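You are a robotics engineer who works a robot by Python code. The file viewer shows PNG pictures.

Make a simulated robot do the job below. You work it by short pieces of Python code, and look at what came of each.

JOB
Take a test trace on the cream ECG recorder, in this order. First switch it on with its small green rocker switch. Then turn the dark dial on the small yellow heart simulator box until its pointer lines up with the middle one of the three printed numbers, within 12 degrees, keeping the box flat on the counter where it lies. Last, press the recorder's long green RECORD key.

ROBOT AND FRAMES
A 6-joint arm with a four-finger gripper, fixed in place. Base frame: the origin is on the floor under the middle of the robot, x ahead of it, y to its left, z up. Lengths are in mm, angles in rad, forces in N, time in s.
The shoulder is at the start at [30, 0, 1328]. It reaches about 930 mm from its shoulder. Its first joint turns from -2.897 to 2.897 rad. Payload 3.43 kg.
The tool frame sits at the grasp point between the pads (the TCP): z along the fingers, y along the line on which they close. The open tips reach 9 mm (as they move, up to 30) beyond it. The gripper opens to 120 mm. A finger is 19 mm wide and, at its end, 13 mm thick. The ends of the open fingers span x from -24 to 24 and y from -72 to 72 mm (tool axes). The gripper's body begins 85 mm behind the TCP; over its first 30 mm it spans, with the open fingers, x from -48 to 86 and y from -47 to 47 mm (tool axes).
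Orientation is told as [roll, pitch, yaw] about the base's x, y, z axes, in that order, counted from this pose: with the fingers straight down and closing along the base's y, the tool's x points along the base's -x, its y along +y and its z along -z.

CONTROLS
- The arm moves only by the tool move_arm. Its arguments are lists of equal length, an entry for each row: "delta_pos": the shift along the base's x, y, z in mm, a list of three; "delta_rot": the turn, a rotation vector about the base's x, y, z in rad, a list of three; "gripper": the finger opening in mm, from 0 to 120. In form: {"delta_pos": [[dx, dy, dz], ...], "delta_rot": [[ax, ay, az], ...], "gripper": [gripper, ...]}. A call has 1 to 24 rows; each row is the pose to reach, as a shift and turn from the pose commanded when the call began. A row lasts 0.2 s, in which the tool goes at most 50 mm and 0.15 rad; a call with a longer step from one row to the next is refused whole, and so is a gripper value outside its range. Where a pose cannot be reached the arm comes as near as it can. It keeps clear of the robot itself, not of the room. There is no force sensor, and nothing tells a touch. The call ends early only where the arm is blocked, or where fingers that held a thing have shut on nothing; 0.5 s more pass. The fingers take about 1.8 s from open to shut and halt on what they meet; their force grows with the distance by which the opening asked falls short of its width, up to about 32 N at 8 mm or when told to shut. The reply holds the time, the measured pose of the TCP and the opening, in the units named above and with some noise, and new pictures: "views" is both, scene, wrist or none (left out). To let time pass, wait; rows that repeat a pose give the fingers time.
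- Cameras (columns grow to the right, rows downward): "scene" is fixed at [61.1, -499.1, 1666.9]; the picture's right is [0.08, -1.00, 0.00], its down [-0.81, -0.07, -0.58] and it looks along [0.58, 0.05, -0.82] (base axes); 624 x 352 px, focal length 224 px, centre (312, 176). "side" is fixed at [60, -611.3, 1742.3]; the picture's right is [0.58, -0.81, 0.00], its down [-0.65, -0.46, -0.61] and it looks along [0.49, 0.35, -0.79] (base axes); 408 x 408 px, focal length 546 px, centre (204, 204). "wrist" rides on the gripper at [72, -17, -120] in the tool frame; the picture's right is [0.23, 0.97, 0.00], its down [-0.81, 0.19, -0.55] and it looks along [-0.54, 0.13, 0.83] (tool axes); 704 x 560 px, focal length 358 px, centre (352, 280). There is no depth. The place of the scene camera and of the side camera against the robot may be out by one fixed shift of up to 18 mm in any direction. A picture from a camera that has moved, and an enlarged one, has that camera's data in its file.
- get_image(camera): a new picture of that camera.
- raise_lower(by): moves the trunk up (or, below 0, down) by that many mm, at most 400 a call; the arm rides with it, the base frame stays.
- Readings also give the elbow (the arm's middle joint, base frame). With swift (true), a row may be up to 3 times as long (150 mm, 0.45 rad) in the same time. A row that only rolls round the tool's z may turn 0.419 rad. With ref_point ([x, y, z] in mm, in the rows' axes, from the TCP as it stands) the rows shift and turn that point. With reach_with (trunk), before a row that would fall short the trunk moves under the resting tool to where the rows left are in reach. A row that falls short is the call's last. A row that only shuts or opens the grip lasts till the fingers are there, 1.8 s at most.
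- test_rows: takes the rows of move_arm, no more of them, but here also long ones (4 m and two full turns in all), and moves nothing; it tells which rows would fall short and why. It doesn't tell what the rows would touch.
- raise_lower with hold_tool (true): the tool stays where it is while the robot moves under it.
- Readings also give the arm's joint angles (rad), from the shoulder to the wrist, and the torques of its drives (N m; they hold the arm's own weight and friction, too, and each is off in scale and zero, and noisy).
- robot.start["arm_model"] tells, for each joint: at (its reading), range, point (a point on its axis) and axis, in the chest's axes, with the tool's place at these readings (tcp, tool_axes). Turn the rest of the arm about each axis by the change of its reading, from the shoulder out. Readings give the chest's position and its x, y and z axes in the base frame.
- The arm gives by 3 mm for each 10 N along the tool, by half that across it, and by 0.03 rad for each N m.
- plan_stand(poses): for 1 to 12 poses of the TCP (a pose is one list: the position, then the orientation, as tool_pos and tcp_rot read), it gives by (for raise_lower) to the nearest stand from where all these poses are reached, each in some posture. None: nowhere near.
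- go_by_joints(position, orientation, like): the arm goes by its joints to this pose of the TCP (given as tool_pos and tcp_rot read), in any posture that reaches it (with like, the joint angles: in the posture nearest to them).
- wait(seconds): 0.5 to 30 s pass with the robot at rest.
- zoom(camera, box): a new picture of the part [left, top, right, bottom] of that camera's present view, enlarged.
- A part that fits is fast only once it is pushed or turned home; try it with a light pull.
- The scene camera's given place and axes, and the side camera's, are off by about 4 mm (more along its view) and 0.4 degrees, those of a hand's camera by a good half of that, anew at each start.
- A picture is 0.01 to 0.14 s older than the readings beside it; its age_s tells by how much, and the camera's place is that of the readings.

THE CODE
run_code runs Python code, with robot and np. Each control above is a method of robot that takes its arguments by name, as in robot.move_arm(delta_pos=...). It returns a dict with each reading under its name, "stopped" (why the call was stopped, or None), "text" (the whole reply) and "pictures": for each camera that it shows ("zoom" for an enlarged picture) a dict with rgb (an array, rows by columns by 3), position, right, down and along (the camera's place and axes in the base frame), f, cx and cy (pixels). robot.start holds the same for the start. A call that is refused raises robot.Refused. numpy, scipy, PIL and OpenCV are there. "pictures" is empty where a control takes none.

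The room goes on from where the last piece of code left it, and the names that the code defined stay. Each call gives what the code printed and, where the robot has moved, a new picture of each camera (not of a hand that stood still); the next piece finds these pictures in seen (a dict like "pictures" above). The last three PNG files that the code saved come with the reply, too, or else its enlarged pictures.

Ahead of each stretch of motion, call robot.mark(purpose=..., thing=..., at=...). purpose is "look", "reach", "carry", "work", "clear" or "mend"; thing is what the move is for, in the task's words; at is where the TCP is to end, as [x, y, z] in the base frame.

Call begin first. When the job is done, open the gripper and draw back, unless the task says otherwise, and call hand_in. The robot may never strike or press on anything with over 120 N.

Request:
begin()

```text
The code runs in /workdir/runs/start0.
time: 0.0
tool_pos: [470.2, -106.7, 1295.0]
tcp_rot: [0.002, -0.001, -0.001]
gripper_width: 119.7
joint angles: [0.239, 0.314, 0.0, 1.712, 0.0, 1.115, -0.239]
joint torques: [0.27, -14.51, 1.15, -8.06, -0.14, -0.17, -0.08]
elbow: [171.1, -32.7, 1655.8]
trunk travel left (down, up): [-240.0, 200.0]
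chest position: [0.7, 0.6, 1328.1]
chest axes: [[1.0, -0.0002, 0.0], [0.0002, 1.0, 0.0], [0.0, 0.0, 1.0]]
at 0 s; pictures: scene, wrist, side
```

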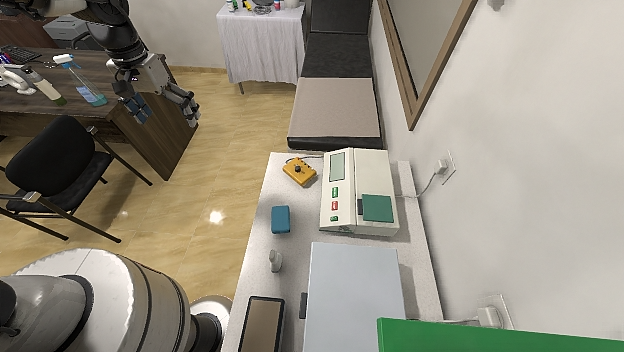

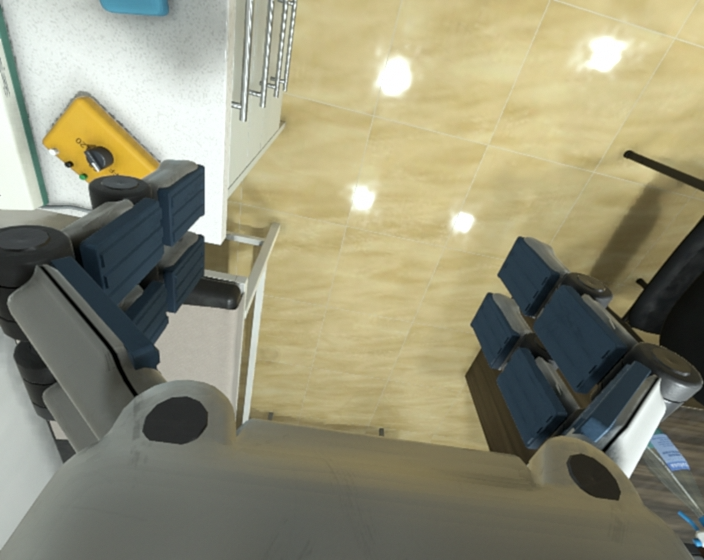

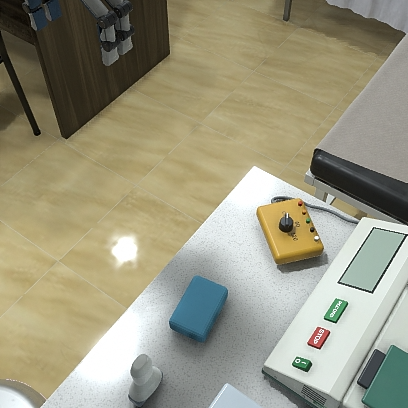

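```python
from PIL import Image
import json
print(robot.start.keys())
print(robot.start['arm_model'])
for k,v in robot.start['pictures'].items():
    print(k,{a:(np.round(b,4).tolist() if a!='rgb' else b.shape) for a,b in v.items() if not isinstance(b,str)})
z1=robot.zoom(camera='side',box=[250,190,330,270])
z2=robot.zoom(camera='side',box=[275,290,365,380])
z3=robot.zoom(camera='scene',box=[270,140,410,240])
for i,z in enumerate([z1,z2,z3]):
    p=z['pictures']['zoom']
    print({a:(np.round(b,4).tolist() if a!='rgb' else b.shape) for a,b in p.items() if not isinstance(b,str)})
    Image.fromarray(p['rgb']).save(f'z{i}.png')
```

```text
dict_keys(['stopped', 'text', 'time', 'tool_pos', 'tcp_rot', 'gripper_width', 'joint angles', 'joint torques', 'elbow', 'trunk travel left (down, up)', 'chest position', 'chest axes', 'pictures', 'arm_model'])
{'at': [0.23911, 0.31416, 0.0, 1.71304, 0.0, 1.11457, -0.23894], 'range': [[-2.86234, 2.86234], [-1.46608, 2.05949], [0.0, 0.0], [0.03491, 2.56563], [-2.86234, 2.86234], [-2.00713, 2.00713], [-3.00197, 3.00197]], 'point': [[30.0, 0.0, -163.8], [30.0, 0.0, 0.0], [61.8, -7.8, 100.9], [170.4, -34.2, 324.9], [277.3, -60.3, 312.1], [470.9, -107.5, 214.3], [470.9, -107.5, 144.3]], 'axis': [[0.0, 0.0, -1.0], [0.2368, 0.9716, 0.0], [0.0, 0.0, 0.0], [0.2368, 0.9716, 0.0], [0.8722, -0.2126, -0.4406], [0.2368, 0.9716, 0.0], [-0.0001, 0.0, -1.0]], 'slides': [False, False, False, False, False, False, False], 'tcp': [470.8, -107.5, -33.7], 'tool_axes': [[-1.0, 0.0002, 0.0001], [0.0002, 1.0, 0.0], [-0.0001, 0.0, -1.0]]}
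scene {'position': [61.1, -499.1, 1666.9], 'right': [0.0849, -0.9964, 0.0], 'down': [-0.8125, -0.0692, -0.5788], 'along': [0.5767, 0.0491, -0.8155], 'f': 223.9, 'cx': 312.0, 'cy': 176.0, 'age_s': 0.073, 'rgb': (352, 624, 3)}
wrist {'position': [399.0, -123.9, 1414.8], 'right': [-0.2291, 0.9734, -0.0007], 'down': [0.8108, 0.1913, 0.5531], 'along': [0.5385, 0.1261, -0.8331], 'f': 357.7, 'cx': 352.0, 'cy': 280.0, 'age_s': 0.028, 'rgb': (560, 704, 3)}
side {'position': [60.0, -611.3, 1742.3], 'right': [0.5799, -0.8147, 0.0], 'down': [-0.647, -0.4606, -0.6076], 'along': [0.495, 0.3524, -0.7942], 'f': 546.2, 'cx': 204.0, 'cy': 204.0, 'age_s': 0.104, 'rgb': (408, 408, 3)}
{'position': [60.0, -611.3, 1742.3], 'right': [0.5799, -0.8147, 0.0], 'down': [-0.647, -0.4606, -0.6076], 'along': [0.495, 0.3524, -0.7942], 'f': 2785.7, 'cx': -234.6, 'cy': 71.4, 'age_s': 0.104, 'rgb': (408, 408, 3)}
{'position': [60.0, -611.3, 1742.3], 'right': [0.5799, -0.8147, 0.0], 'down': [-0.647, -0.4606, -0.6076], 'along': [0.495, 0.3524, -0.7942], 'f': 2476.1, 'cx': -321.9, 'cy': -389.9, 'age_s': 0.104, 'rgb': (408, 408, 3)}
{'position': [61.1, -499.1, 1666.9], 'right': [0.0849, -0.9964, 0.0], 'down': [-0.8125, -0.0692, -0.5788], 'along': [0.5767, 0.0491, -0.8155], 'f': 788.3, 'cx': 213.4, 'cy': 126.7, 'age_s': 0.073, 'rgb': (352, 624, 3)}
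at 0 s; pictures: z0.png, z1.png, z2.png
```

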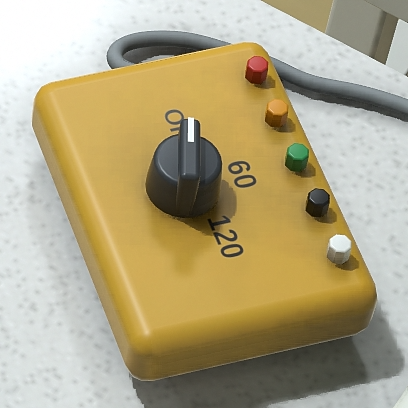

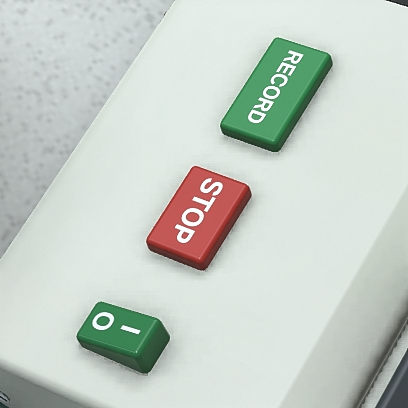

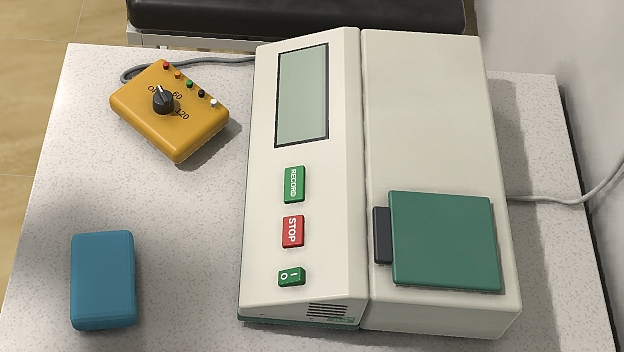

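```python
Z={}
def zoom(name,cam,box):
    z=robot.zoom(camera=cam,box=box)
    p=z['pictures']['zoom']; Z[name]=p
    Image.fromarray(p['rgb']).save(f'{name}.png')
    return p
Z['side_box']=z1['pictures']['zoom'];Z['side_keys']=z2['pictures']['zoom'];Z['scene_all']=z3['pictures']['zoom']
zoom('wrist_box','wrist',[35,85,175,196])
zoom('scene_box','scene',[268,152,332,188])
zoom('scene_keys','scene',[296,182,376,227])
for k in Z: print(k,Z[k]['rgb'].shape,Z[k]['f'],Z[k]['cx'],Z[k]['cy'])
```

```text
side_box (408, 408, 3) 2785.7 -234.6 71.4
side_keys (408, 408, 3) 2476.1 -321.9 -389.9
scene_all (352, 624, 3) 788.3 213.4 126.7
wrist_box (560, 704, 3) 1798.8 1594.1 981.5
scene_box (352, 624, 3) 2183.4 429.0 234.5
scene_keys (352, 624, 3) 1746.7 124.8 -46.3
at 0 s; pictures: wrist_box.png, scene_box.png, scene_keys.png
```

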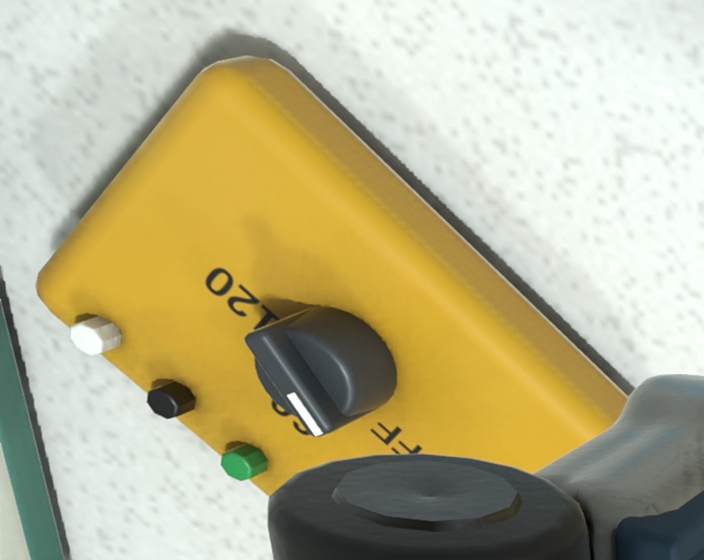

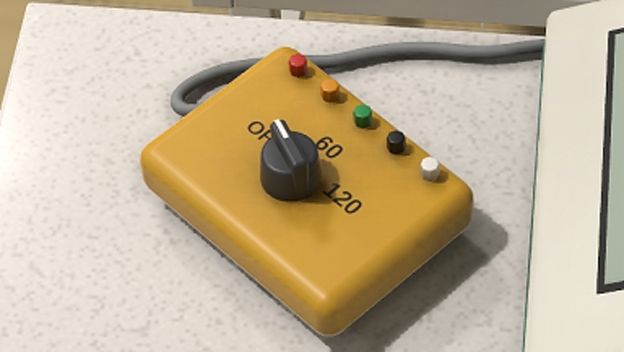

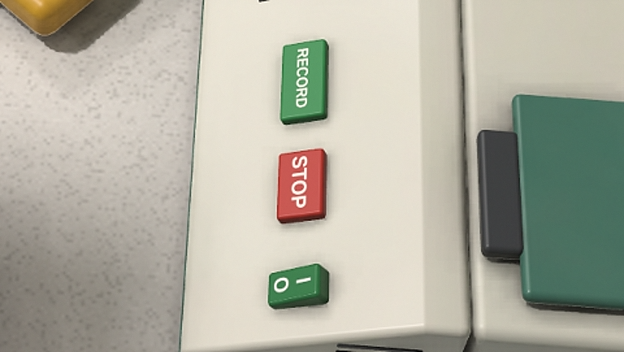

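```python
def ray(p,u,v):
    d=np.array(p['along'])+np.array(p['right'])*(u-p['cx'])/p['f']+np.array(p['down'])*(v-p['cy'])/p['f']
    return np.array(p['position'],float),d/np.linalg.norm(d)
def tri(obs):
    A=np.zeros((3,3));b=np.zeros(3);R=[]
    for p,u,v in obs:
        if isinstance(p,str):p=Z[p]
        o,d=ray(p,u,v);M=np.eye(3)-np.outer(d,d);A+=M;b+=M@o;R.append((o,M))
    X=np.linalg.solve(A,b)
    return X,[float(np.round(np.linalg.norm(M@(X-o)),1)) for o,M in R]
def onz(p,u,v,z):
    if isinstance(p,str):p=Z[p]
    o,d=ray(p,u,v);return o+d*(z-o[2])/d[2]
def proj(p,X):
    if isinstance(p,str):p=Z[p]
    d=np.array(X)-np.array(p['position']);z=d@np.array(p['along'])
    return np.stack([p['cx']+p['f']*(d@np.array(p['right']))/z,p['cy']+p['f']*(d@np.array(p['down']))/z],-1)
np.set_printoptions(precision=2,suppress=True)
F={'white':[('side_box',340,244),('scene_box',430,165),('wrist_box',89,337)],
'black':[('side_box',318,198),('scene_box',396,138),('wrist_box',164,401)],
'green':[('side_box',297,153),('scene_box',363,112),('wrist_box',238,463)],
'ptr_tip':[('side_box',191,119),('scene_box',277,122),('wrist_box',320,434)],
'ptr_in':[('side_box',191,141),('scene_box',286,137),('wrist_box',292,395)],
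'0of120':[('side_box',230,251),('scene_box',352,207),('wrist_box',220,281)],
'rec':[('side_keys',275,88),('scene_keys',302,78)],
'stop':[('side_keys',199,211),('scene_keys',300,182)],
'O':[('side_keys',103,321),('scene_keys',281,285)],
'I':[('side_keys',130,330),('scene_keys',303,280)]}
for k,o in F.items():
    print(k,tri(o), tri(o[:2]))
    if len(o)>2: print('    side+wrist',tri([o[0],o[2]]),'scene+wrist',tri(o[1:]))
```

```text
white (array([ 596.66, -459.39,  959.23]), [6.5, 5.5, 3.0]) (array([ 659.15, -448.74,  875.33]), [0.3, 0.3])
    side+wrist (array([ 598.83, -463.43,  955.65]), [3.8, 3.8]) scene+wrist (array([ 591.1 , -454.25,  965.31]), [0.3, 0.3])
black (array([ 609.03, -444.32,  959.46]), [6.4, 5.4, 3.0]) (array([ 672.52, -432.03,  876.13]), [0.5, 0.5])
    side+wrist (array([ 611.33, -448.29,  955.72]), [3.7, 3.7]) scene+wrist (array([ 603.27, -439.33,  965.72]), [0.4, 0.4])
green (array([ 621.77, -429.31,  959.05]), [6.4, 5.4, 3.1]) (array([ 686.25, -415.42,  876.32]), [0.5, 0.5])
    side+wrist (array([ 624.2 , -433.14,  955.26]), [3.7, 3.7]) scene+wrist (array([ 615.8 , -424.54,  965.35]), [0.4, 0.4])
ptr_tip (array([ 600.91, -396.95,  976.08]), [6.3, 5.3, 2.7]) (array([ 664.54, -378.93,  892.89]), [0.1, 0.1])
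    side+wrist (array([ 603.34, -400.47,  972.7 ]), [3.6, 3.6]) scene+wrist (array([ 595.31, -392.71,  981.88]), [0.0, 0.0])
ptr_in (array([ 592.37, -401.7 ,  977.03]), [6.3, 5.2, 2.9]) (array([ 654.7 , -384.43,  894.64]), [0.4, 0.4])
    side+wrist (array([ 594.64, -405.3 ,  973.4 ]), [3.7, 3.7]) scene+wrist (array([ 586.85, -397.31,  982.98]), [0.3, 0.3])
0of120 (array([ 577.04, -429.28,  953.4 ]), [6.2, 5.3, 2.7]) (array([ 636.58, -415.37,  869.55]), [0.5, 0.5])
    side+wrist (array([ 579.09, -433.07,  949.68]), [3.5, 3.5]) scene+wrist (array([ 571.93, -424.57,  959.62]), [0.2, 0.2])
rec (array([ 527.08, -549.67,  908.81]), [0.7, 0.7]) (array([ 527.08, -549.67,  908.81]), [0.7, 0.7])
stop (array([ 466.44, -550.02,  911.58]), [0.6, 0.6]) (array([ 466.44, -550.02,  911.58]), [0.6, 0.6])
O (array([ 409.85, -542.45,  915.08]), [0.7, 0.7]) (array([ 409.85, -542.45,  915.08]), [0.7, 0.7])
I (array([ 409.4 , -552.09,  922.76]), [1.0, 1.0]) (array([ 409.4 , -552.09,  922.76]), [1.0, 1.0])
at 0 s; pictures: none, as the robot has not moved
```

```python
zoom('side_low','side',[120,260,268,408])
zoom('scene_low','scene',[220,195,420,308])
zoom('wrist_top','wrist',[0,0,330,262])
```

```text
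at 0 s; pictures: side_low.png, scene_low.png, wrist_top.png
```

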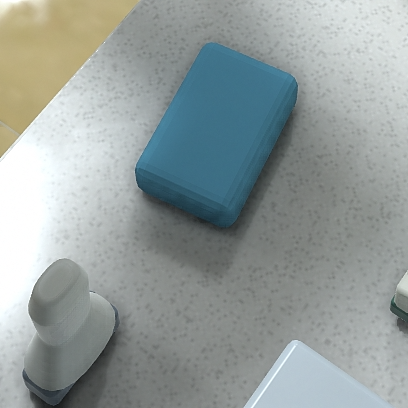

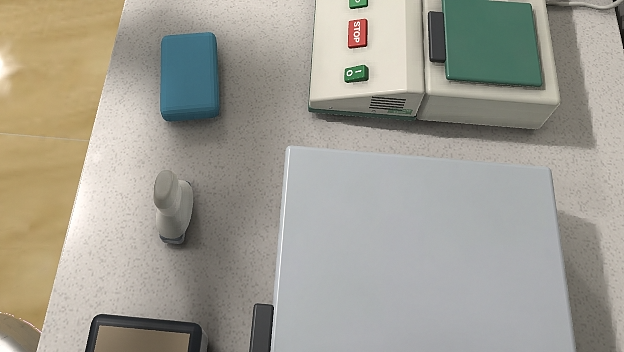

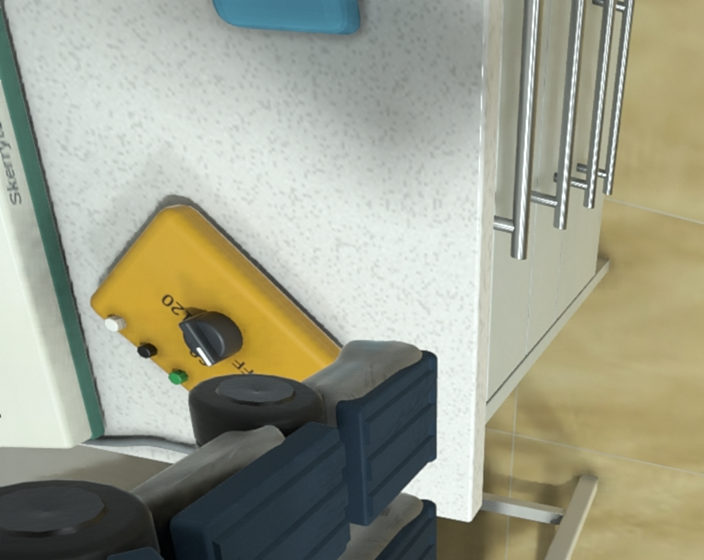

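```python
zoom('side_rec','side',[208,208,408,408])
zoom('scene_grip','scene',[80,40,240,130])
zoom('side_rock','side',[284,346,320,382])
```

```text
at 0 s; pictures: side_rec.png, scene_grip.png, side_rock.png
```

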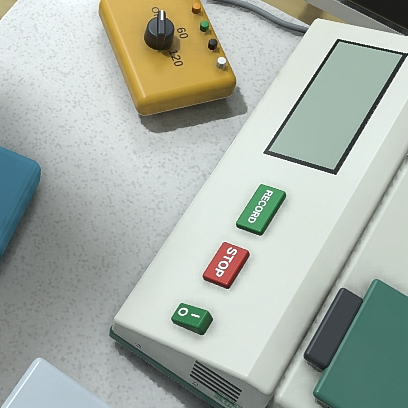

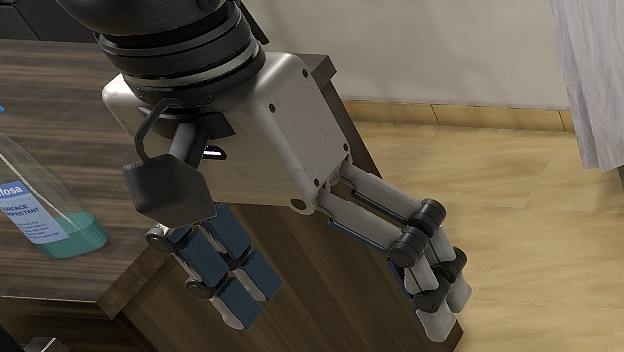

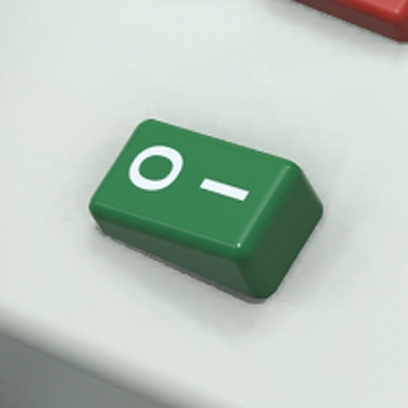

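```python
from scipy.spatial.transform import Rotation as Ro
from scipy.optimize import least_squares
def kind(n): return n.split('_')[0]
def corr(n,x):
    p=dict(Z[n]);k=kind(n)
    M=np.array([p['right'],p['down'],p['along']]).T
    if k=='wrist':
        pos=np.array(p['position'])+M@x[15:18]; M=M@Ro.from_rotvec(x[18:21]).as_matrix()
    else:
        i=3 if k=='scene' else 9
        pos=np.array(p['position'])+x[0:3]+x[i:i+3]; M=M@Ro.from_rotvec(x[i+3:i+6]).as_matrix()
    p['position']=pos;p['right'],p['down'],p['along']=M.T
    return p
SIG=np.array([8]*3+[3]*3+[0.005]*3+[3]*3+[0.005]*3+[1.5]*3+[0.003]*3)
def BA(F):
    names=list(F);X0=np.array([tri(F[k])[0] for k in names])
    def res(v):
        x=v[:21]*SIG;X=v[21:].reshape(-1,3);r=list(v[:21]);C={}
        for k,P in zip(names,X):
            for n,u,w in F[k]:
                if n not in C:C[n]=corr(n,x)
                s=1.2 if kind(n)!='wrist' else np.hypot(1.0,0.002*C[n]['f'])
                r+=list((proj(C[n],P)-[u,w])/s)
        return np.array(r)
    s=least_squares(res,np.r_[np.zeros(21),X0.ravel()],loss='soft_l1')
    return s.x[:21]*SIG,dict(zip(names,s.x[21:].reshape(-1,3))),s
F['lb_corner']=[('side_low',296,341),('scene_low',288,147)]
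F['ctr_corner']=[('wrist_top',474,521),('scene_all',68,43)]
Z['side_0']=robot.start['pictures']['side']
F['ctr_corner'].append(('side_0',254,166))
F['scr_nl']=[('side_rec',264,153),('scene_all',274,148)]
F['scr_nr']=[('side_rec',336,175),('scene_all',329,139)]
F['scr_fl']=[('side_rec',336,38),('scene_all',279,53)]
F['rec_nl']=[('side_rec',113,320),('scene_all',238,307)]
F['rec_ridge']=[('side_rec',244,382),('scene_all',349,296)]
xc,P,s=BA(F)
print(xc/SIG,s.cost)
for k in P:print(k,P[k])
```

```text
[-0.47 -0.4  -0.13 -1.   -0.77  0.81  0.13  0.94  0.21  0.66  0.53 -0.92
 -0.37 -0.9  -0.21  0.05  0.09  0.03 -0.22  0.    0.07] 5.615636602765047
white [ 596.68 -463.12  952.75]
black [ 609.13 -447.91  952.92]
green [ 621.98 -432.76  952.49]
ptr_tip [ 601.09 -400.11  969.38]
ptr_in [ 592.54 -404.96  970.31]
0of120 [ 576.93 -432.78  946.53]
rec [ 481.57 -554.37  975.83]
stop [ 427.49 -554.66  975.89]
O [ 376.64 -547.69  976.68]
I [ 376.33 -556.57  983.43]
lb_corner [ 281.15 -489.09 1006.71]
ctr_corner [ 711.53 -265.76  903.43]
scr_nl [ 534.84 -533.64  958.36]
scr_nr [ 531.06 -589.37  988.25]
scr_fl [ 658.64 -533.79  972.88]
rec_nl [ 354.87 -506.43  945.19]
rec_ridge [ 349.97 -605.84  998.2 ]
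at 0 s; pictures: none, as the robot has not moved
```

```python
R0=np.diag([-1.,1,-1])
def rpy(r): return Ro.from_euler('xyz',r)
cmdP=np.array([470.6,-107.1,1294.7]);cmdR=rpy([0,0,0]);cmdG=120.
def rows(P,R,G=None,via=None,n=None,vmax=42,wmax=0.12,gfrac=(0,1),rfrac=(0,1)):
    P=np.array(P,float);G=cmdG if G is None else G
    pts=[cmdP]+[np.array(v,float) for v in (via or [])]+[P]
    def bez(t):
        q=list(pts)
        while len(q)>1:q=[a*(1-t)+b*t for a,b in zip(q[:-1],q[1:])]
        return q[0]
    T=np.linspace(0,1,200);C=np.array([bez(t) for t in T]);L=np.r_[0,np.cumsum(np.linalg.norm(np.diff(C,axis=0),axis=1))]+T*1e-6
    rv=(R*cmdR.inv()).as_rotvec()
    if n is None:n=int(max(2,np.ceil(1.5*max(L[-1]/vmax,np.linalg.norm(rv)/wmax/(rfrac[1]-rfrac[0])))))
    dp=[];dr=[];g=[]
    for i in range(1,n+1):
        u=i/n;s=3*u*u-2*u**3
        dp.append((bez(np.interp(s*L[-1],L,T))-cmdP).tolist())
        dr.append((rv*np.clip((s-rfrac[0])/(rfrac[1]-rfrac[0]),0,1)).tolist())
        g.append(float(cmdG+(G-cmdG)*np.clip((u-gfrac[0])/(gfrac[1]-gfrac[0]),0,1)))
    return dict(delta_pos=dp,delta_rot=dr,gripper=g)
LOG=[]
def run(rw,**kw):
    global cmdP,cmdR,cmdG,last
    r=robot.move_arm(**rw,**kw);last=r;LOG.append(r)
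    cmdP=cmdP+np.array(rw['delta_pos'][-1]);cmdR=Ro.from_rotvec(rw['delta_rot'][-1])*cmdR;cmdG=rw['gripper'][-1]
    print(r['text']);print('stopped',r['stopped'],'cmd',cmdP,cmdR.as_euler('xyz').round(3).tolist())
    return r
RA=rpy([-0.36,-0.10,0]);PA=[400,-420,1150]
rw=rows(PA,RA,0,via=[[430,-290,1250]],gfrac=(0,0.8))
print(len(rw['gripper']),robot.test_rows(**rw)['text'])
print(robot.plan_stand(poses=[[386,-545,1005,-0.44,-0.15,0],[590,-406,985,0,0,0.52],[590,-406,985,0,0,-0.7],[481,-542,1000,-0.44,0,0]])['text'])
```

```text
13 every row is in reach
by: None
at 0 s; pictures: scene, wrist, side
```

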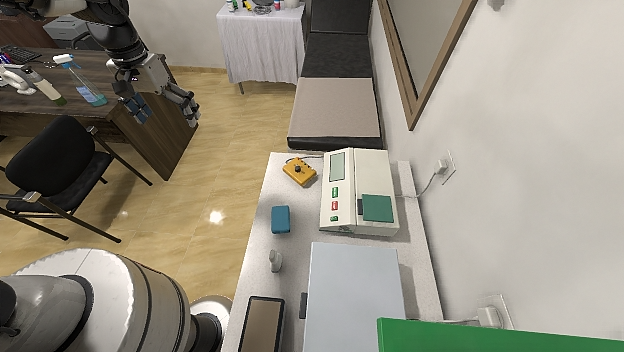

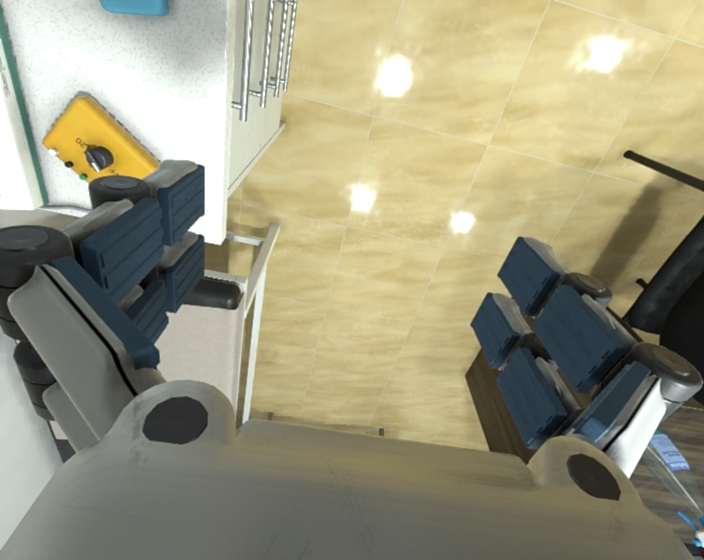

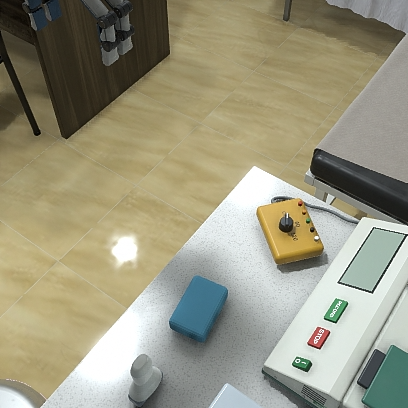

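```python
def test(P,r):
    R=rpy(r) if not isinstance(r,Ro) else r
    return robot.test_rows(delta_pos=[(np.array(P)-cmdP).tolist()],delta_rot=[(R*cmdR.inv()).as_rotvec().tolist()],gripper=[cmdG])['text']
for p in [[386,-545,1005,-0.44,-0.15,0],[590,-406,985,0,0,0.52],[590,-406,985,0,0,-0.7],[590,-406,1040,0,0,0.52],[481,-542,1000,-0.44,0,0]]:
    print(p,robot.plan_stand(poses=[p])['text'],'|',test(p[:3],p[3:]))
```

```text
[386, -545, 1005, -0.44, -0.15, 0] by: -100.0 | every row is in reach
[590, -406, 985, 0, 0, 0.52] by: None | would fall short: row 1 (row 1: the arm is stretched; short by 22.0 mm and 0.017 rad; no clear posture reaches the last pose from here; it does with the tool turned by [-0.454, -0.262, 0.0] rad about the base axes; with reach_with the robot looks for a place from which the rows are in reach)
[590, -406, 985, 0, 0, -0.7] by: None | would fall short: row 1 (row 1: the arm is stretched; short by 22.0 mm and 0.035 rad; no clear posture reaches the last pose from here; it does with the tool turned by [0.052, -0.524, 0.0] rad about the base axes; with reach_with the robot looks for a place from which the rows are in reach)
[590, -406, 1040, 0, 0, 0.52] by: None | would fall short: row 1 (row 1: the arm is stretched; short by 13.0 mm and 0.017 rad; no clear posture reaches the last pose from here; it does with the tool turned by [-0.227, -0.122, 0.0] rad about the base axes; with reach_with the robot looks for a place from which the rows are in reach)
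[481, -542, 1000, -0.44, 0, 0] by: -100.0 | every row is in reach
at 0 s; pictures: scene, wrist, side
```

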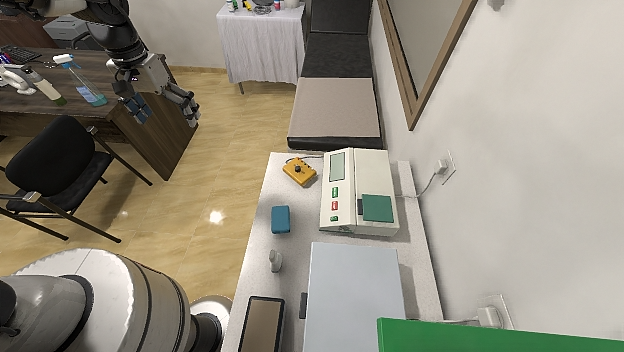

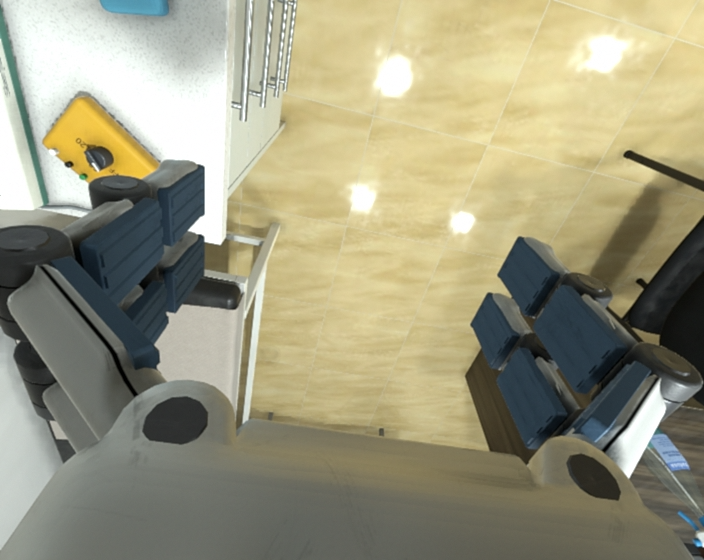

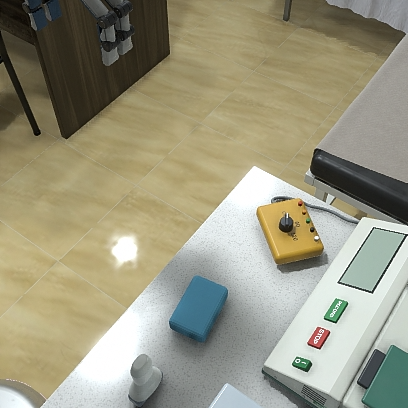

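```python
for lean in [0.12,0.15,0.18,0.22,0.26]:
    ps=[[590,-406,978,0,-lean,0.0],[590,-406,978,0,-lean,-1.22],[580,-406,1040,0,-lean,0]]
    print(lean,robot.plan_stand(poses=ps)['text'],[test(p[:3],p[3:])[:90] for p in ps])
```

```text
0.12 by: None ['every row is in reach', 'every row is in reach', 'every row is in reach']
0.15 by: None ['every row is in reach', 'every row is in reach', 'every row is in reach']
0.18 by: None ['every row is in reach', 'every row is in reach', 'every row is in reach']
0.22 by: -100.0 ['every row is in reach', 'every row is in reach', 'every row is in reach']
0.26 by: -100.0 ['every row is in reach', 'every row is in reach', 'every row is in reach']
at 0 s; pictures: scene, wrist, side
```

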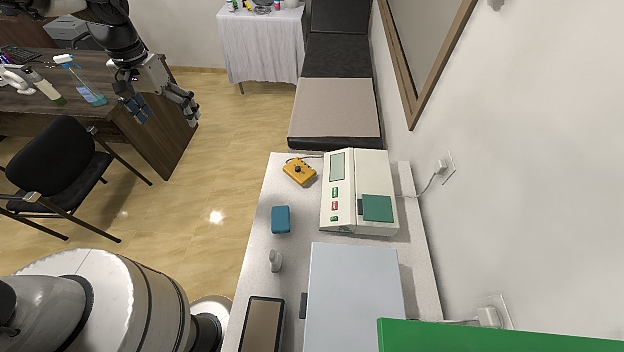

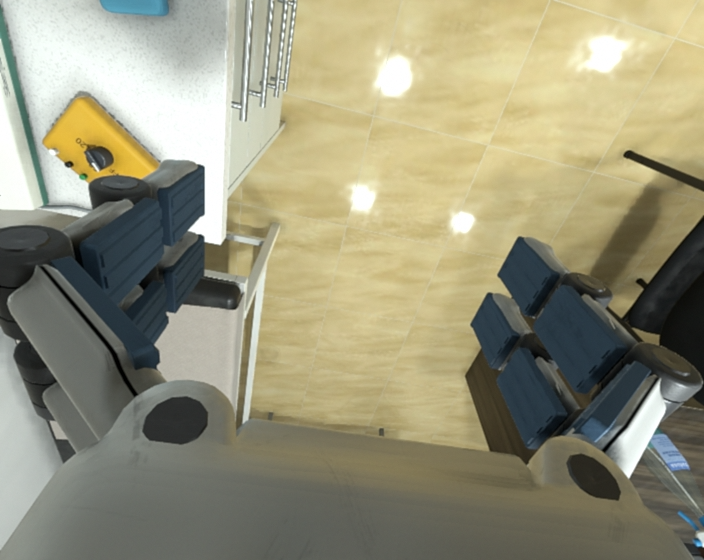

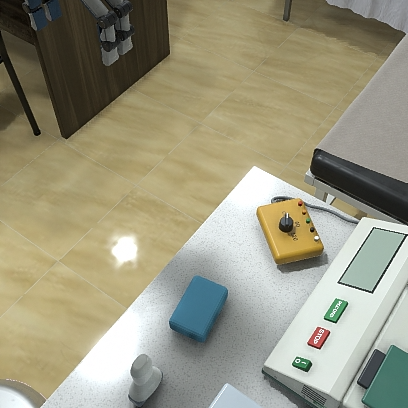

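```python
robot.mark(purpose='reach',thing='green rocker switch',at=[388,-545,1010])
r=robot.raise_lower(by=-100);print(r['text'])
cmdP=cmdP+[0,0,-100]
assert r['stopped'] is None and np.linalg.norm(np.array(r['tool_pos'])-cmdP)<5
PA=[400,-435,1130]
r=run(rows(PA,RA,0,via=[[425,-300,1190]],gfrac=(0,0.8)))
```

```text
time: 1.8
tool_pos: [470.9, -107.9, 1195.7]
tcp_rot: [0.002, -0.001, -0.001]
gripper_width: 119.7
joint angles: [0.239, 0.314, 0.0, 1.712, 0.0, 1.115, -0.239]
joint torques: [0.72, -14.2, 1.19, -7.97, -0.22, -0.24, -0.07]
elbow: [169.1, -34.6, 1556.1]
trunk travel left (down, up): [-140.0, 300.0]
chest position: [-0.7, -0.1, 1228.5]
chest axes: [[1.0, 0.0, -0.0001], [0.0, 1.0, 0.0], [0.0001, 0.0, 1.0]]
time: 5.0
tool_pos: [399.7, -434.9, 1129.3]
tcp_rot: [-0.361, -0.096, 0.001]
gripper_width: 0.0
joint angles: [0.785, 0.508, 0.0, 1.684, -0.307, 0.649, -0.553]
joint torques: [1.31, -18.29, 1.08, -8.6, -0.5, -0.88, -0.09]
elbow: [174.1, -143.0, 1518.4]
joints allow a turn about the tool's z of: [3.491, -2.443]
trunk travel left (down, up): [-140.0, 300.0]
chest position: [-1.0, 0.0, 1228.4]
chest axes: [[1.0, 0.0, 0.0002], [0.0, 1.0, -0.0001], [-0.0002, 0.0001, 1.0]]
stopped None cmd [ 400. -435. 1130.] [-0.36, -0.1, 0.0]
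at 5 s; pictures: scene, wrist, side
```

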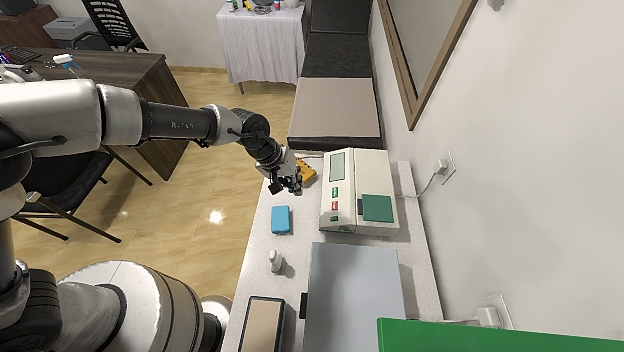

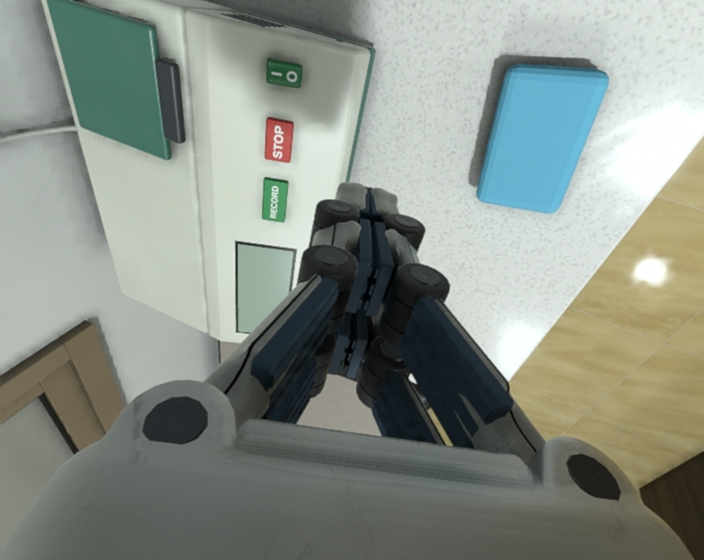

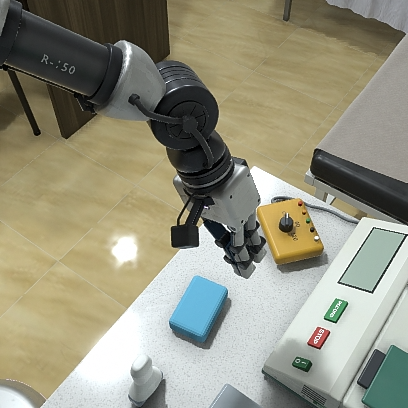

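```python
poseA=last
zoom('wrist_A_keys','wrist',[170,45,400,228])
zoom('side_A_tip','side',[208,214,276,282])
zoom('wrist_A_tip','wrist',[310,165,430,260])
zoom('scene_A_tip','scene',[262,166,326,202])
zoom('wrist_A_rock','wrist',[240,38,330,110])
im=Image.new('RGB',(408+624,408));im.paste(Image.fromarray(Z['side_A_tip']['rgb']),(0,0));im.paste(Image.fromarray(Z['scene_A_tip']['rgb']),(408,0));im.save('a.png')
im=Image.new('RGB',(1408,560));im.paste(Image.fromarray(Z['wrist_A_tip']['rgb']),(0,0));im.paste(Image.fromarray(Z['wrist_A_rock']['rgb']),(704,0));im.save('b.png')
Image.fromarray(Z['wrist_A_keys']['rgb']).save('c.png')
```

```text
at 5 s; pictures: a.png, b.png, c.png
```

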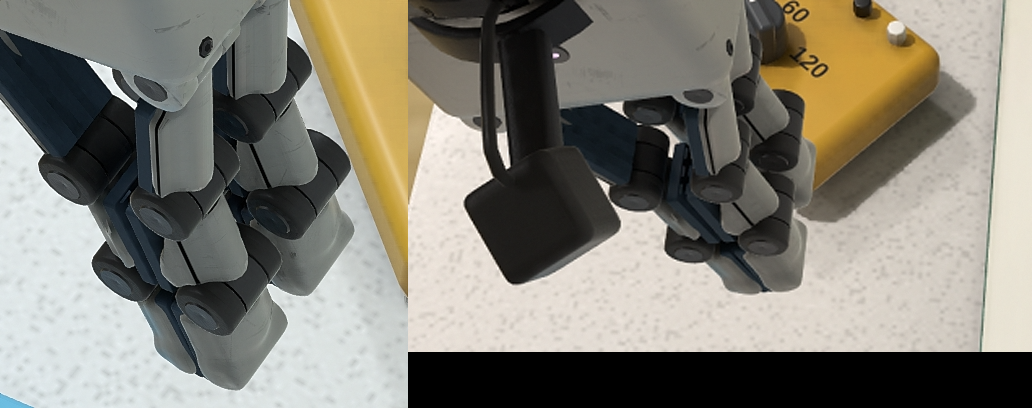

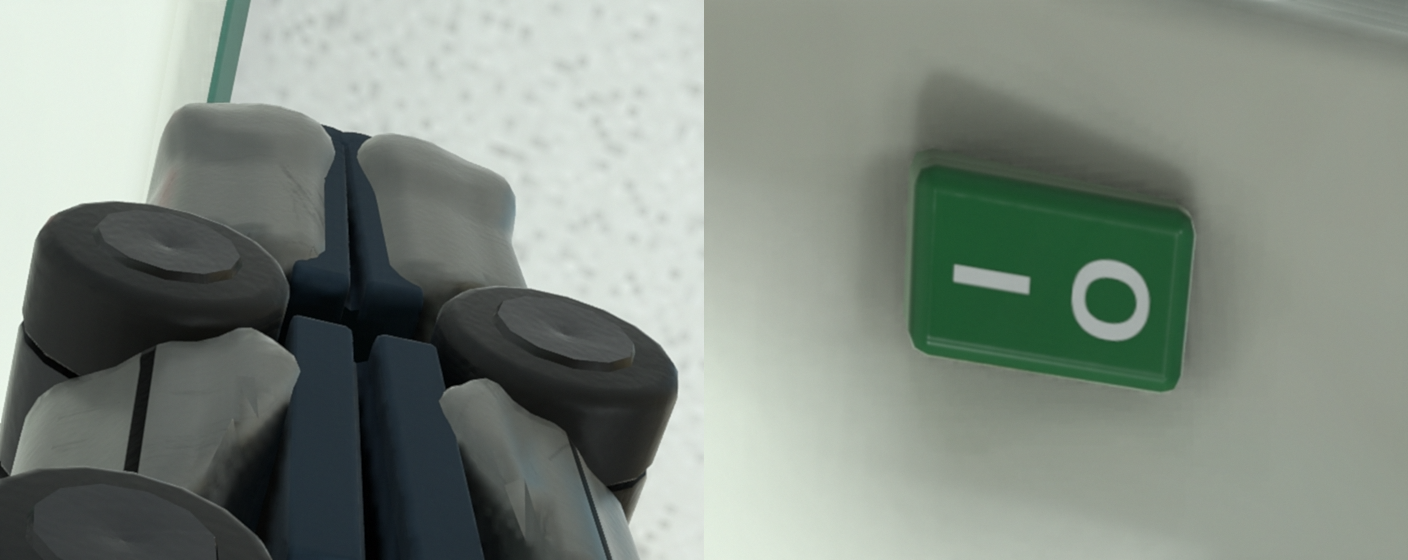

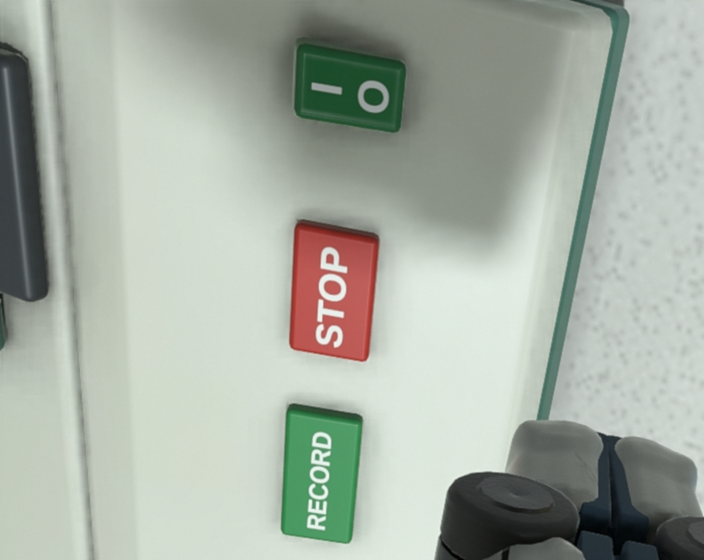

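```python
def view(n):
    s=n.split('_'); return s[1] if len(s)>2 else '0'
def corr(n,x,vx=None):
    p=dict(Z[n]);k=kind(n)
    M=np.array([p['right'],p['down'],p['along']]).T
    if k=='wrist':
        e=np.zeros(6) if vx is None else vx.get(view(n),np.zeros(6))
        pos=np.array(p['position'])+M@(x[15:18]+e[:3]); M=M@Ro.from_rotvec(x[18:21]+e[3:]).as_matrix()
    else:
        i=3 if k=='scene' else 9
        pos=np.array(p['position'])+x[0:3]+x[i:i+3]; M=M@Ro.from_rotvec(x[i+3:i+6]).as_matrix()
    p['position']=pos;p['right'],p['down'],p['along']=M.T
    return p
VS=np.array([0.5]*3+[0.002]*3)
def toolM(r): return rpy(r['tcp_rot']).as_matrix()@R0
def totool(r,X): return toolM(r).T@(np.array(X)-np.array(r['tool_pos']))
def BA(F,extra=None):
    names=list(F);X0=np.array([tri(F[k])[0] for k in names])
    vs=sorted({view(n) for k in F for n,_,_ in F[k] if kind(n)=='wrist'});m=21+6*len(vs)
    def un(v): return v[:21]*SIG,{w:v[21+6*i:27+6*i]*VS for i,w in enumerate(vs)},dict(zip(names,v[m:].reshape(-1,3)))
    def res(v):
        x,vx,X=un(v);r=list(v[:m]);C={}
        for k in names:
            for n,u,w in F[k]:
                if n not in C:C[n]=corr(n,x,vx)
                s=5 if k.startswith('tip') else 1.2
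                r+=list((proj(C[n],X[k])-[u,w])/s)
        if extra:r+=list(extra(X))
        return np.array(r)
    s=least_squares(res,np.r_[np.zeros(m),X0.ravel()],loss='soft_l1',f_scale=2)
    return (*un(s.x),s)
Z['wrist_A_full']=seen['wrist']
F['O']+=[('wrist_A_rock',1110.5-704,300),('side_rock',156,168)]
F['I']+=[('wrist_A_rock',991.5-704,279),('side_rock',224.5,189.5)]
F['rec']+=[('wrist_A_keys',319.5,481)]
F['stop']+=[('wrist_A_keys',331.5,298)]
F['scr_nl']+=[('wrist_A_full',296.5,249)]
F['scr_nr']+=[('wrist_A_full',235,241)]
F['tipA']=[('wrist_A_tip',345,131),('side_A_tip',200,376),('scene_A_tip',358,292)]
def extra(X):
    return [totool(poseA,X['tipA'])[1]/0.6,(X['white'][2]-X['green'][2])/0.3,(X['rec'][2]-X['stop'][2])/0.3,(X['scr_nl'][2]-X['scr_fl'][2])/1]
xc,vx,P,s=BA(F,extra)
print(xc/SIG,s.cost)
for k in P:print(k,P[k])
print(totool(poseA,P['tipA']))
d=P['scr_nr']-P['scr_nl'];print(np.degrees(np.arctan2(d[2],-d[1])));d=P['I']-P['O'];print(np.degrees(np.arctan2(d[2],-d[1])))
```

```text
[-0.95 -0.53  0.22 -0.95 -0.92  1.02  0.09  0.89  0.21  0.55  0.67 -0.9
 -0.3  -0.62  0.05 -0.53 -0.05  0.17 -0.02 -0.14  0.44] 9.22669945096275
white [ 595.68 -464.1   951.97]
black [ 608.18 -448.84  952.27]
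green [ 621.03 -433.61  951.95]
ptr_tip [ 600.17 -400.91  969.17]
ptr_in [ 591.48 -405.71  969.95]
0of120 [ 576.   -433.66  945.97]
rec [ 477.09 -555.81  980.18]
stop [ 422.97 -556.05  980.19]
O [ 372.99 -548.97  979.57]
I [ 372.93 -557.89  985.87]
lb_corner [ 277.08 -490.41 1011.03]
ctr_corner [ 709.62 -266.34  904.18]
scr_nl [ 528.57 -535.34  965.46]
scr_nr [ 528.43 -590.81  990.03]
scr_fl [ 663.42 -534.81  965.52]
rec_nl [ 351.06 -507.72  948.58]
rec_ridge [ 345.68 -607.03 1002.89]
tipA [ 376.19 -442.01 1107.8 ]
[25.47  0.14 20.42]
23.89321452824214
35.25092174173013
at 5 s; pictures: none, as the robot has not moved
```

```python
Z['wrist_0']=robot.start['pictures']['wrist']
def fromtool(r,X): return np.array(r['tool_pos'])+np.array(X)@toolM(r).T
c=corr('wrist_0',xc)
from PIL import ImageDraw
def overlay(n,pts,box=None,k=1,cam=None,col='red'):
    cam=cam or corr(n,xc,vx)
    im=Image.fromarray(Z[n]['rgb']);box=box or (0,0,*im.size)
    im=im.crop(box);im=im.resize((int(im.size[0]*k),int(im.size[1]*k)),Image.BICUBIC);d=ImageDraw.Draw(im)
    for X in pts:
        u,v=(proj(cam,X)-box[:2])*k;d.ellipse([u-1.5,v-1.5,u+1.5,v+1.5],fill=col)
    return im
def hcat(ims,name):
    im=Image.new('RGB',(sum(i.size[0] for i in ims),max(i.size[1] for i in ims)));x=0
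    for i in ims:im.paste(i,(x,0));x+=i.size[0]
    im.save(name)
pts=[fromtool(robot.start,[x,y,9]) for y in(-60,60) for x in(24,5,-5,-24)]
print([proj(c,p) for p in pts])
hcat([overlay('wrist_0',pts,(130,150,230,300),5,c),overlay('wrist_0',pts,(455,220,575,370),5,c)],'a.png')
```

```text
[array([207.08, 164.29]), array([206.53, 213.03]), array([206.28, 235.88]), array([205.85, 274.87]), array([516.3 , 234.42]), array([495.08, 273.68]), array([485.01, 292.29]), array([467.66, 324.38])]
at 5 s; pictures: a.png
```

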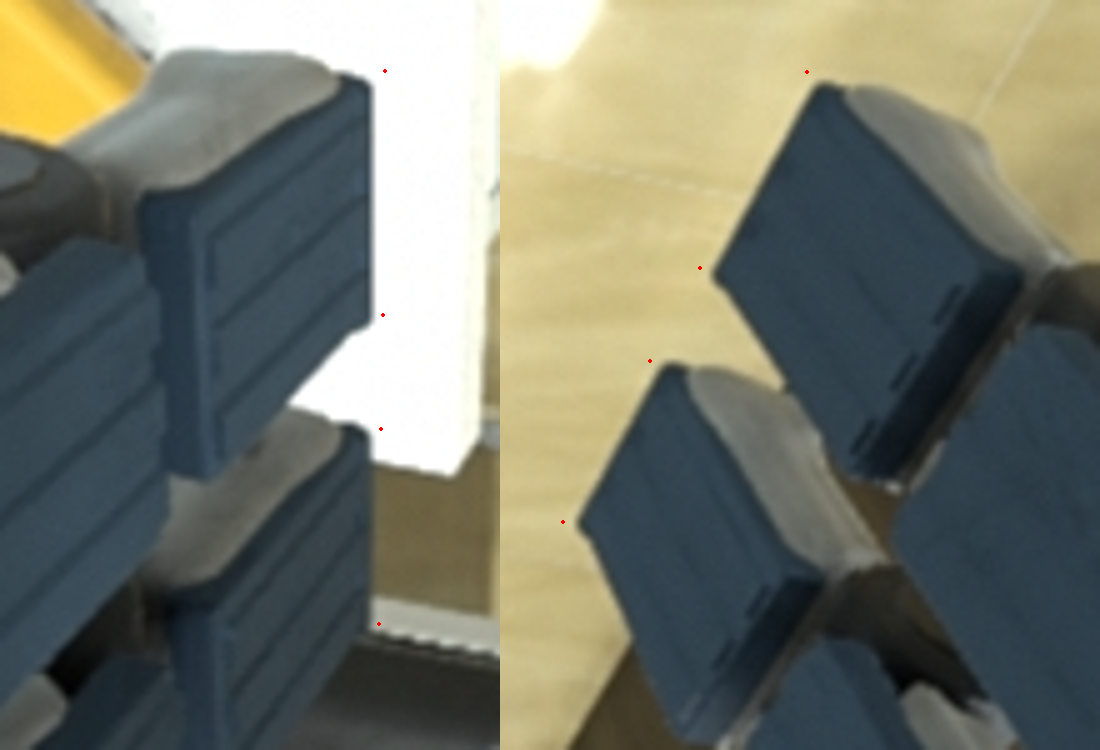

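```python
KN=[('wrist_0',robot.start,[23.7,-60,7],130+373/5,150+80/5),('wrist_0',robot.start,[5,-60,7],130+372/5,150+324/5),('wrist_0',robot.start,[-5,-60,7],130+371/5,150+432/5),
('wrist_0',robot.start,[23.7,60,7],455+317/5,220+84/5),('wrist_0',robot.start,[5,60,7],455+213/5,220+276/5),('wrist_0',robot.start,[-5,60,7],455+163/5,220+364/5),('wrist_0',robot.start,[-23.7,60,7],455+77/5,220+525/5)]
def BA(F,extra=None):
    names=list(F);X0=np.array([tri(F[k])[0] for k in names])
    vs=sorted({view(n) for k in F for n,_,_ in F[k] if kind(n)=='wrist'});m=21+6*len(vs)
    def un(v): return v[:21]*SIG,{w:v[21+6*i:27+6*i]*VS for i,w in enumerate(vs)},dict(zip(names,v[m:].reshape(-1,3)))
    def res(v):
        x,vx,X=un(v);r=list(v[:m]);C={}
        for k in names:
            for n,u,w in F[k]:
                if n not in C:C[n]=corr(n,x,vx)
                s=4 if k.startswith('tip') else 1.2
                r+=list((proj(C[n],X[k])-[u,w])/s)
        for n,rr,T,u,w in KN: r+=list((proj(corr(n,x),fromtool(rr,T))-[u,w])/1.5)
        if extra:r+=list(extra(X))
        return np.array(r)
    s=least_squares(res,np.r_[np.zeros(m),X0.ravel()],loss='soft_l1',f_scale=2)
    return (*un(s.x),s)
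def extra(X):
    t=totool(poseA,X['tipA'])
    return [t[1]/0.5,(t[0]-23.7)/0.5,(t[2]-25.5)/2,(X['white'][2]-X['green'][2])/0.3,(X['rec'][2]-X['stop'][2])/0.3,(X['scr_nl'][2]-X['scr_fl'][2])/1]
xc,vx,P,s=BA(F,extra)
print(xc/SIG,s.cost)
for k in P:print(k,P[k])
print(totool(poseA,P['tipA']))
a=np.radians(24);N=np.array([0,np.sin(a),np.cos(a)]);U=np.array([0,-np.cos(a),np.sin(a)])
def onplane(n,u,v,X,N):
    o,d=ray(corr(n,xc,vx),u,v);return o+d*((X-o)@N)/(d@N)
for k in ['O','I','rec','stop']:print(k,'height',(P[k]-P['scr_nl'])@N,'up',(P[k]-P['scr_nl'])@U)
Nr=np.array([0,np.sin(.63),np.cos(.63)])
print([onplane('wrist_A_rock',u-704,v,P['I'],Nr) for u,v in[(918,165),(1195,210),(1178,393),(908,352)]])
print([onplane('wrist_A_keys',u,v,P['stop'],N) for u,v in[(296,222),(380,235),(368,362),(289,349),(287,407),(363,417),(352,543),(280,535)]])
```

```text
[-1.05 -0.78  0.34 -0.95 -0.81  1.02  0.18  0.84  0.23  0.53  0.5  -0.85
 -0.14 -0.7  -0.   -0.6   0.18  0.49 -0.13 -0.31  0.56] 11.59594178098799
white [ 597.14 -465.32  950.68]
black [ 609.68 -450.01  950.99]
green [ 622.57 -434.73  950.67]
ptr_tip [ 601.64 -401.91  967.94]
ptr_in [ 592.92 -406.73  968.71]
0of120 [ 577.41 -434.78  944.63]
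rec [ 478.69 -557.41  978.16]
stop [ 424.26 -557.65  978.16]
O [ 374.   -550.55  977.43]
I [ 373.92 -559.52  983.81]
lb_corner [ 277.69 -491.75 1008.82]
ctr_corner [ 711.3  -266.91  903.11]
scr_nl [ 530.29 -536.79  963.54]
scr_nr [ 530.03 -592.52  988.37]
scr_fl [ 665.68 -536.24  963.6 ]
rec_nl [ 351.96 -509.12  946.39]
rec_ridge [ 346.58 -608.91 1000.82]
tipA [ 378.22 -443.17 1104.44]
[23.77  0.29 24.14]
O height 7.088235815728013 up 18.225342459234593
I height 9.26992152319463 up 29.014812568425786
rec height 4.967308944874795 up 24.785327640752723
stop height 4.871433006659579 up 25.0063937753907
[array([ 365.76, -565.23,  987.97]), array([ 365.38, -544.9 ,  973.15]), array([ 380.95, -544.83,  973.1 ]), array([ 381.12, -565.37,  988.07])]
[array([ 406.53, -566.96,  982.3 ]), array([ 405.73, -547.42,  973.6 ]), array([ 439.91, -547.48,  973.63]), array([ 440.16, -567.23,  982.42]), array([ 457.17, -567.06,  982.35]), array([ 456.33, -547.46,  973.62]), array([ 498.37, -547.28,  973.54]), array([ 499.37, -567.36,  982.48])]
at 5 s; pictures: none, as the robot has not moved
```

```python
RB=rpy([-0.34,-0.16,0]);MB=RB.as_matrix()@R0
rc=(P['I']+P['O'])/2;rc[0]=373.5
tipT=np.array([15.5,6,27.])
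con=rc+U*8+N*1.7
PB=con+N*20-MB@tipT
print(PB,con-MB@tipT)
robot.mark(purpose='reach',thing='green rocker switch',at=(con-MB@tipT).tolist())
poseB=run(rows(PB,RB,0,via=[PB+N*50],vmax=35))
zoom('wrist_B_keys','wrist',[270,100,470,259])
zoom('side_B_tip','side',[262,312,334,384])
zoom('scene_B_tip','scene',[300,194,364,230])
```

```text
[ 384.43 -550.17 1033.27] [ 384.43 -558.31 1015.  ]
time: 6.9
tool_pos: [385.0, -550.1, 1035.2]
tcp_rot: [-0.337, -0.155, -0.001]
gripper_width: 0.0
joint angles: [0.972, 0.836, 0.0, 1.4, -0.127, 0.545, -0.848]
joint torques: [0.24, -22.55, 0.8, -8.49, -0.4, -1.17, -0.01]
elbow: [192.8, -237.0, 1438.1]
joints allow a turn about the tool's z of: [3.84, -2.094]
trunk travel left (down, up): [-140.0, 300.0]
chest position: [-0.7, 0.0, 1228.4]
chest axes: [[1.0, 0.0, -0.0001], [0.0, 1.0, -0.0001], [0.0001, 0.0001, 1.0]]
stopped None cmd [ 384.43 -550.17 1033.27] [-0.34, -0.16, 0.0]
at 7 s; pictures: scene, wrist, side, wrist_B_keys.png, side_B_tip.png, scene_B_tip.png
```

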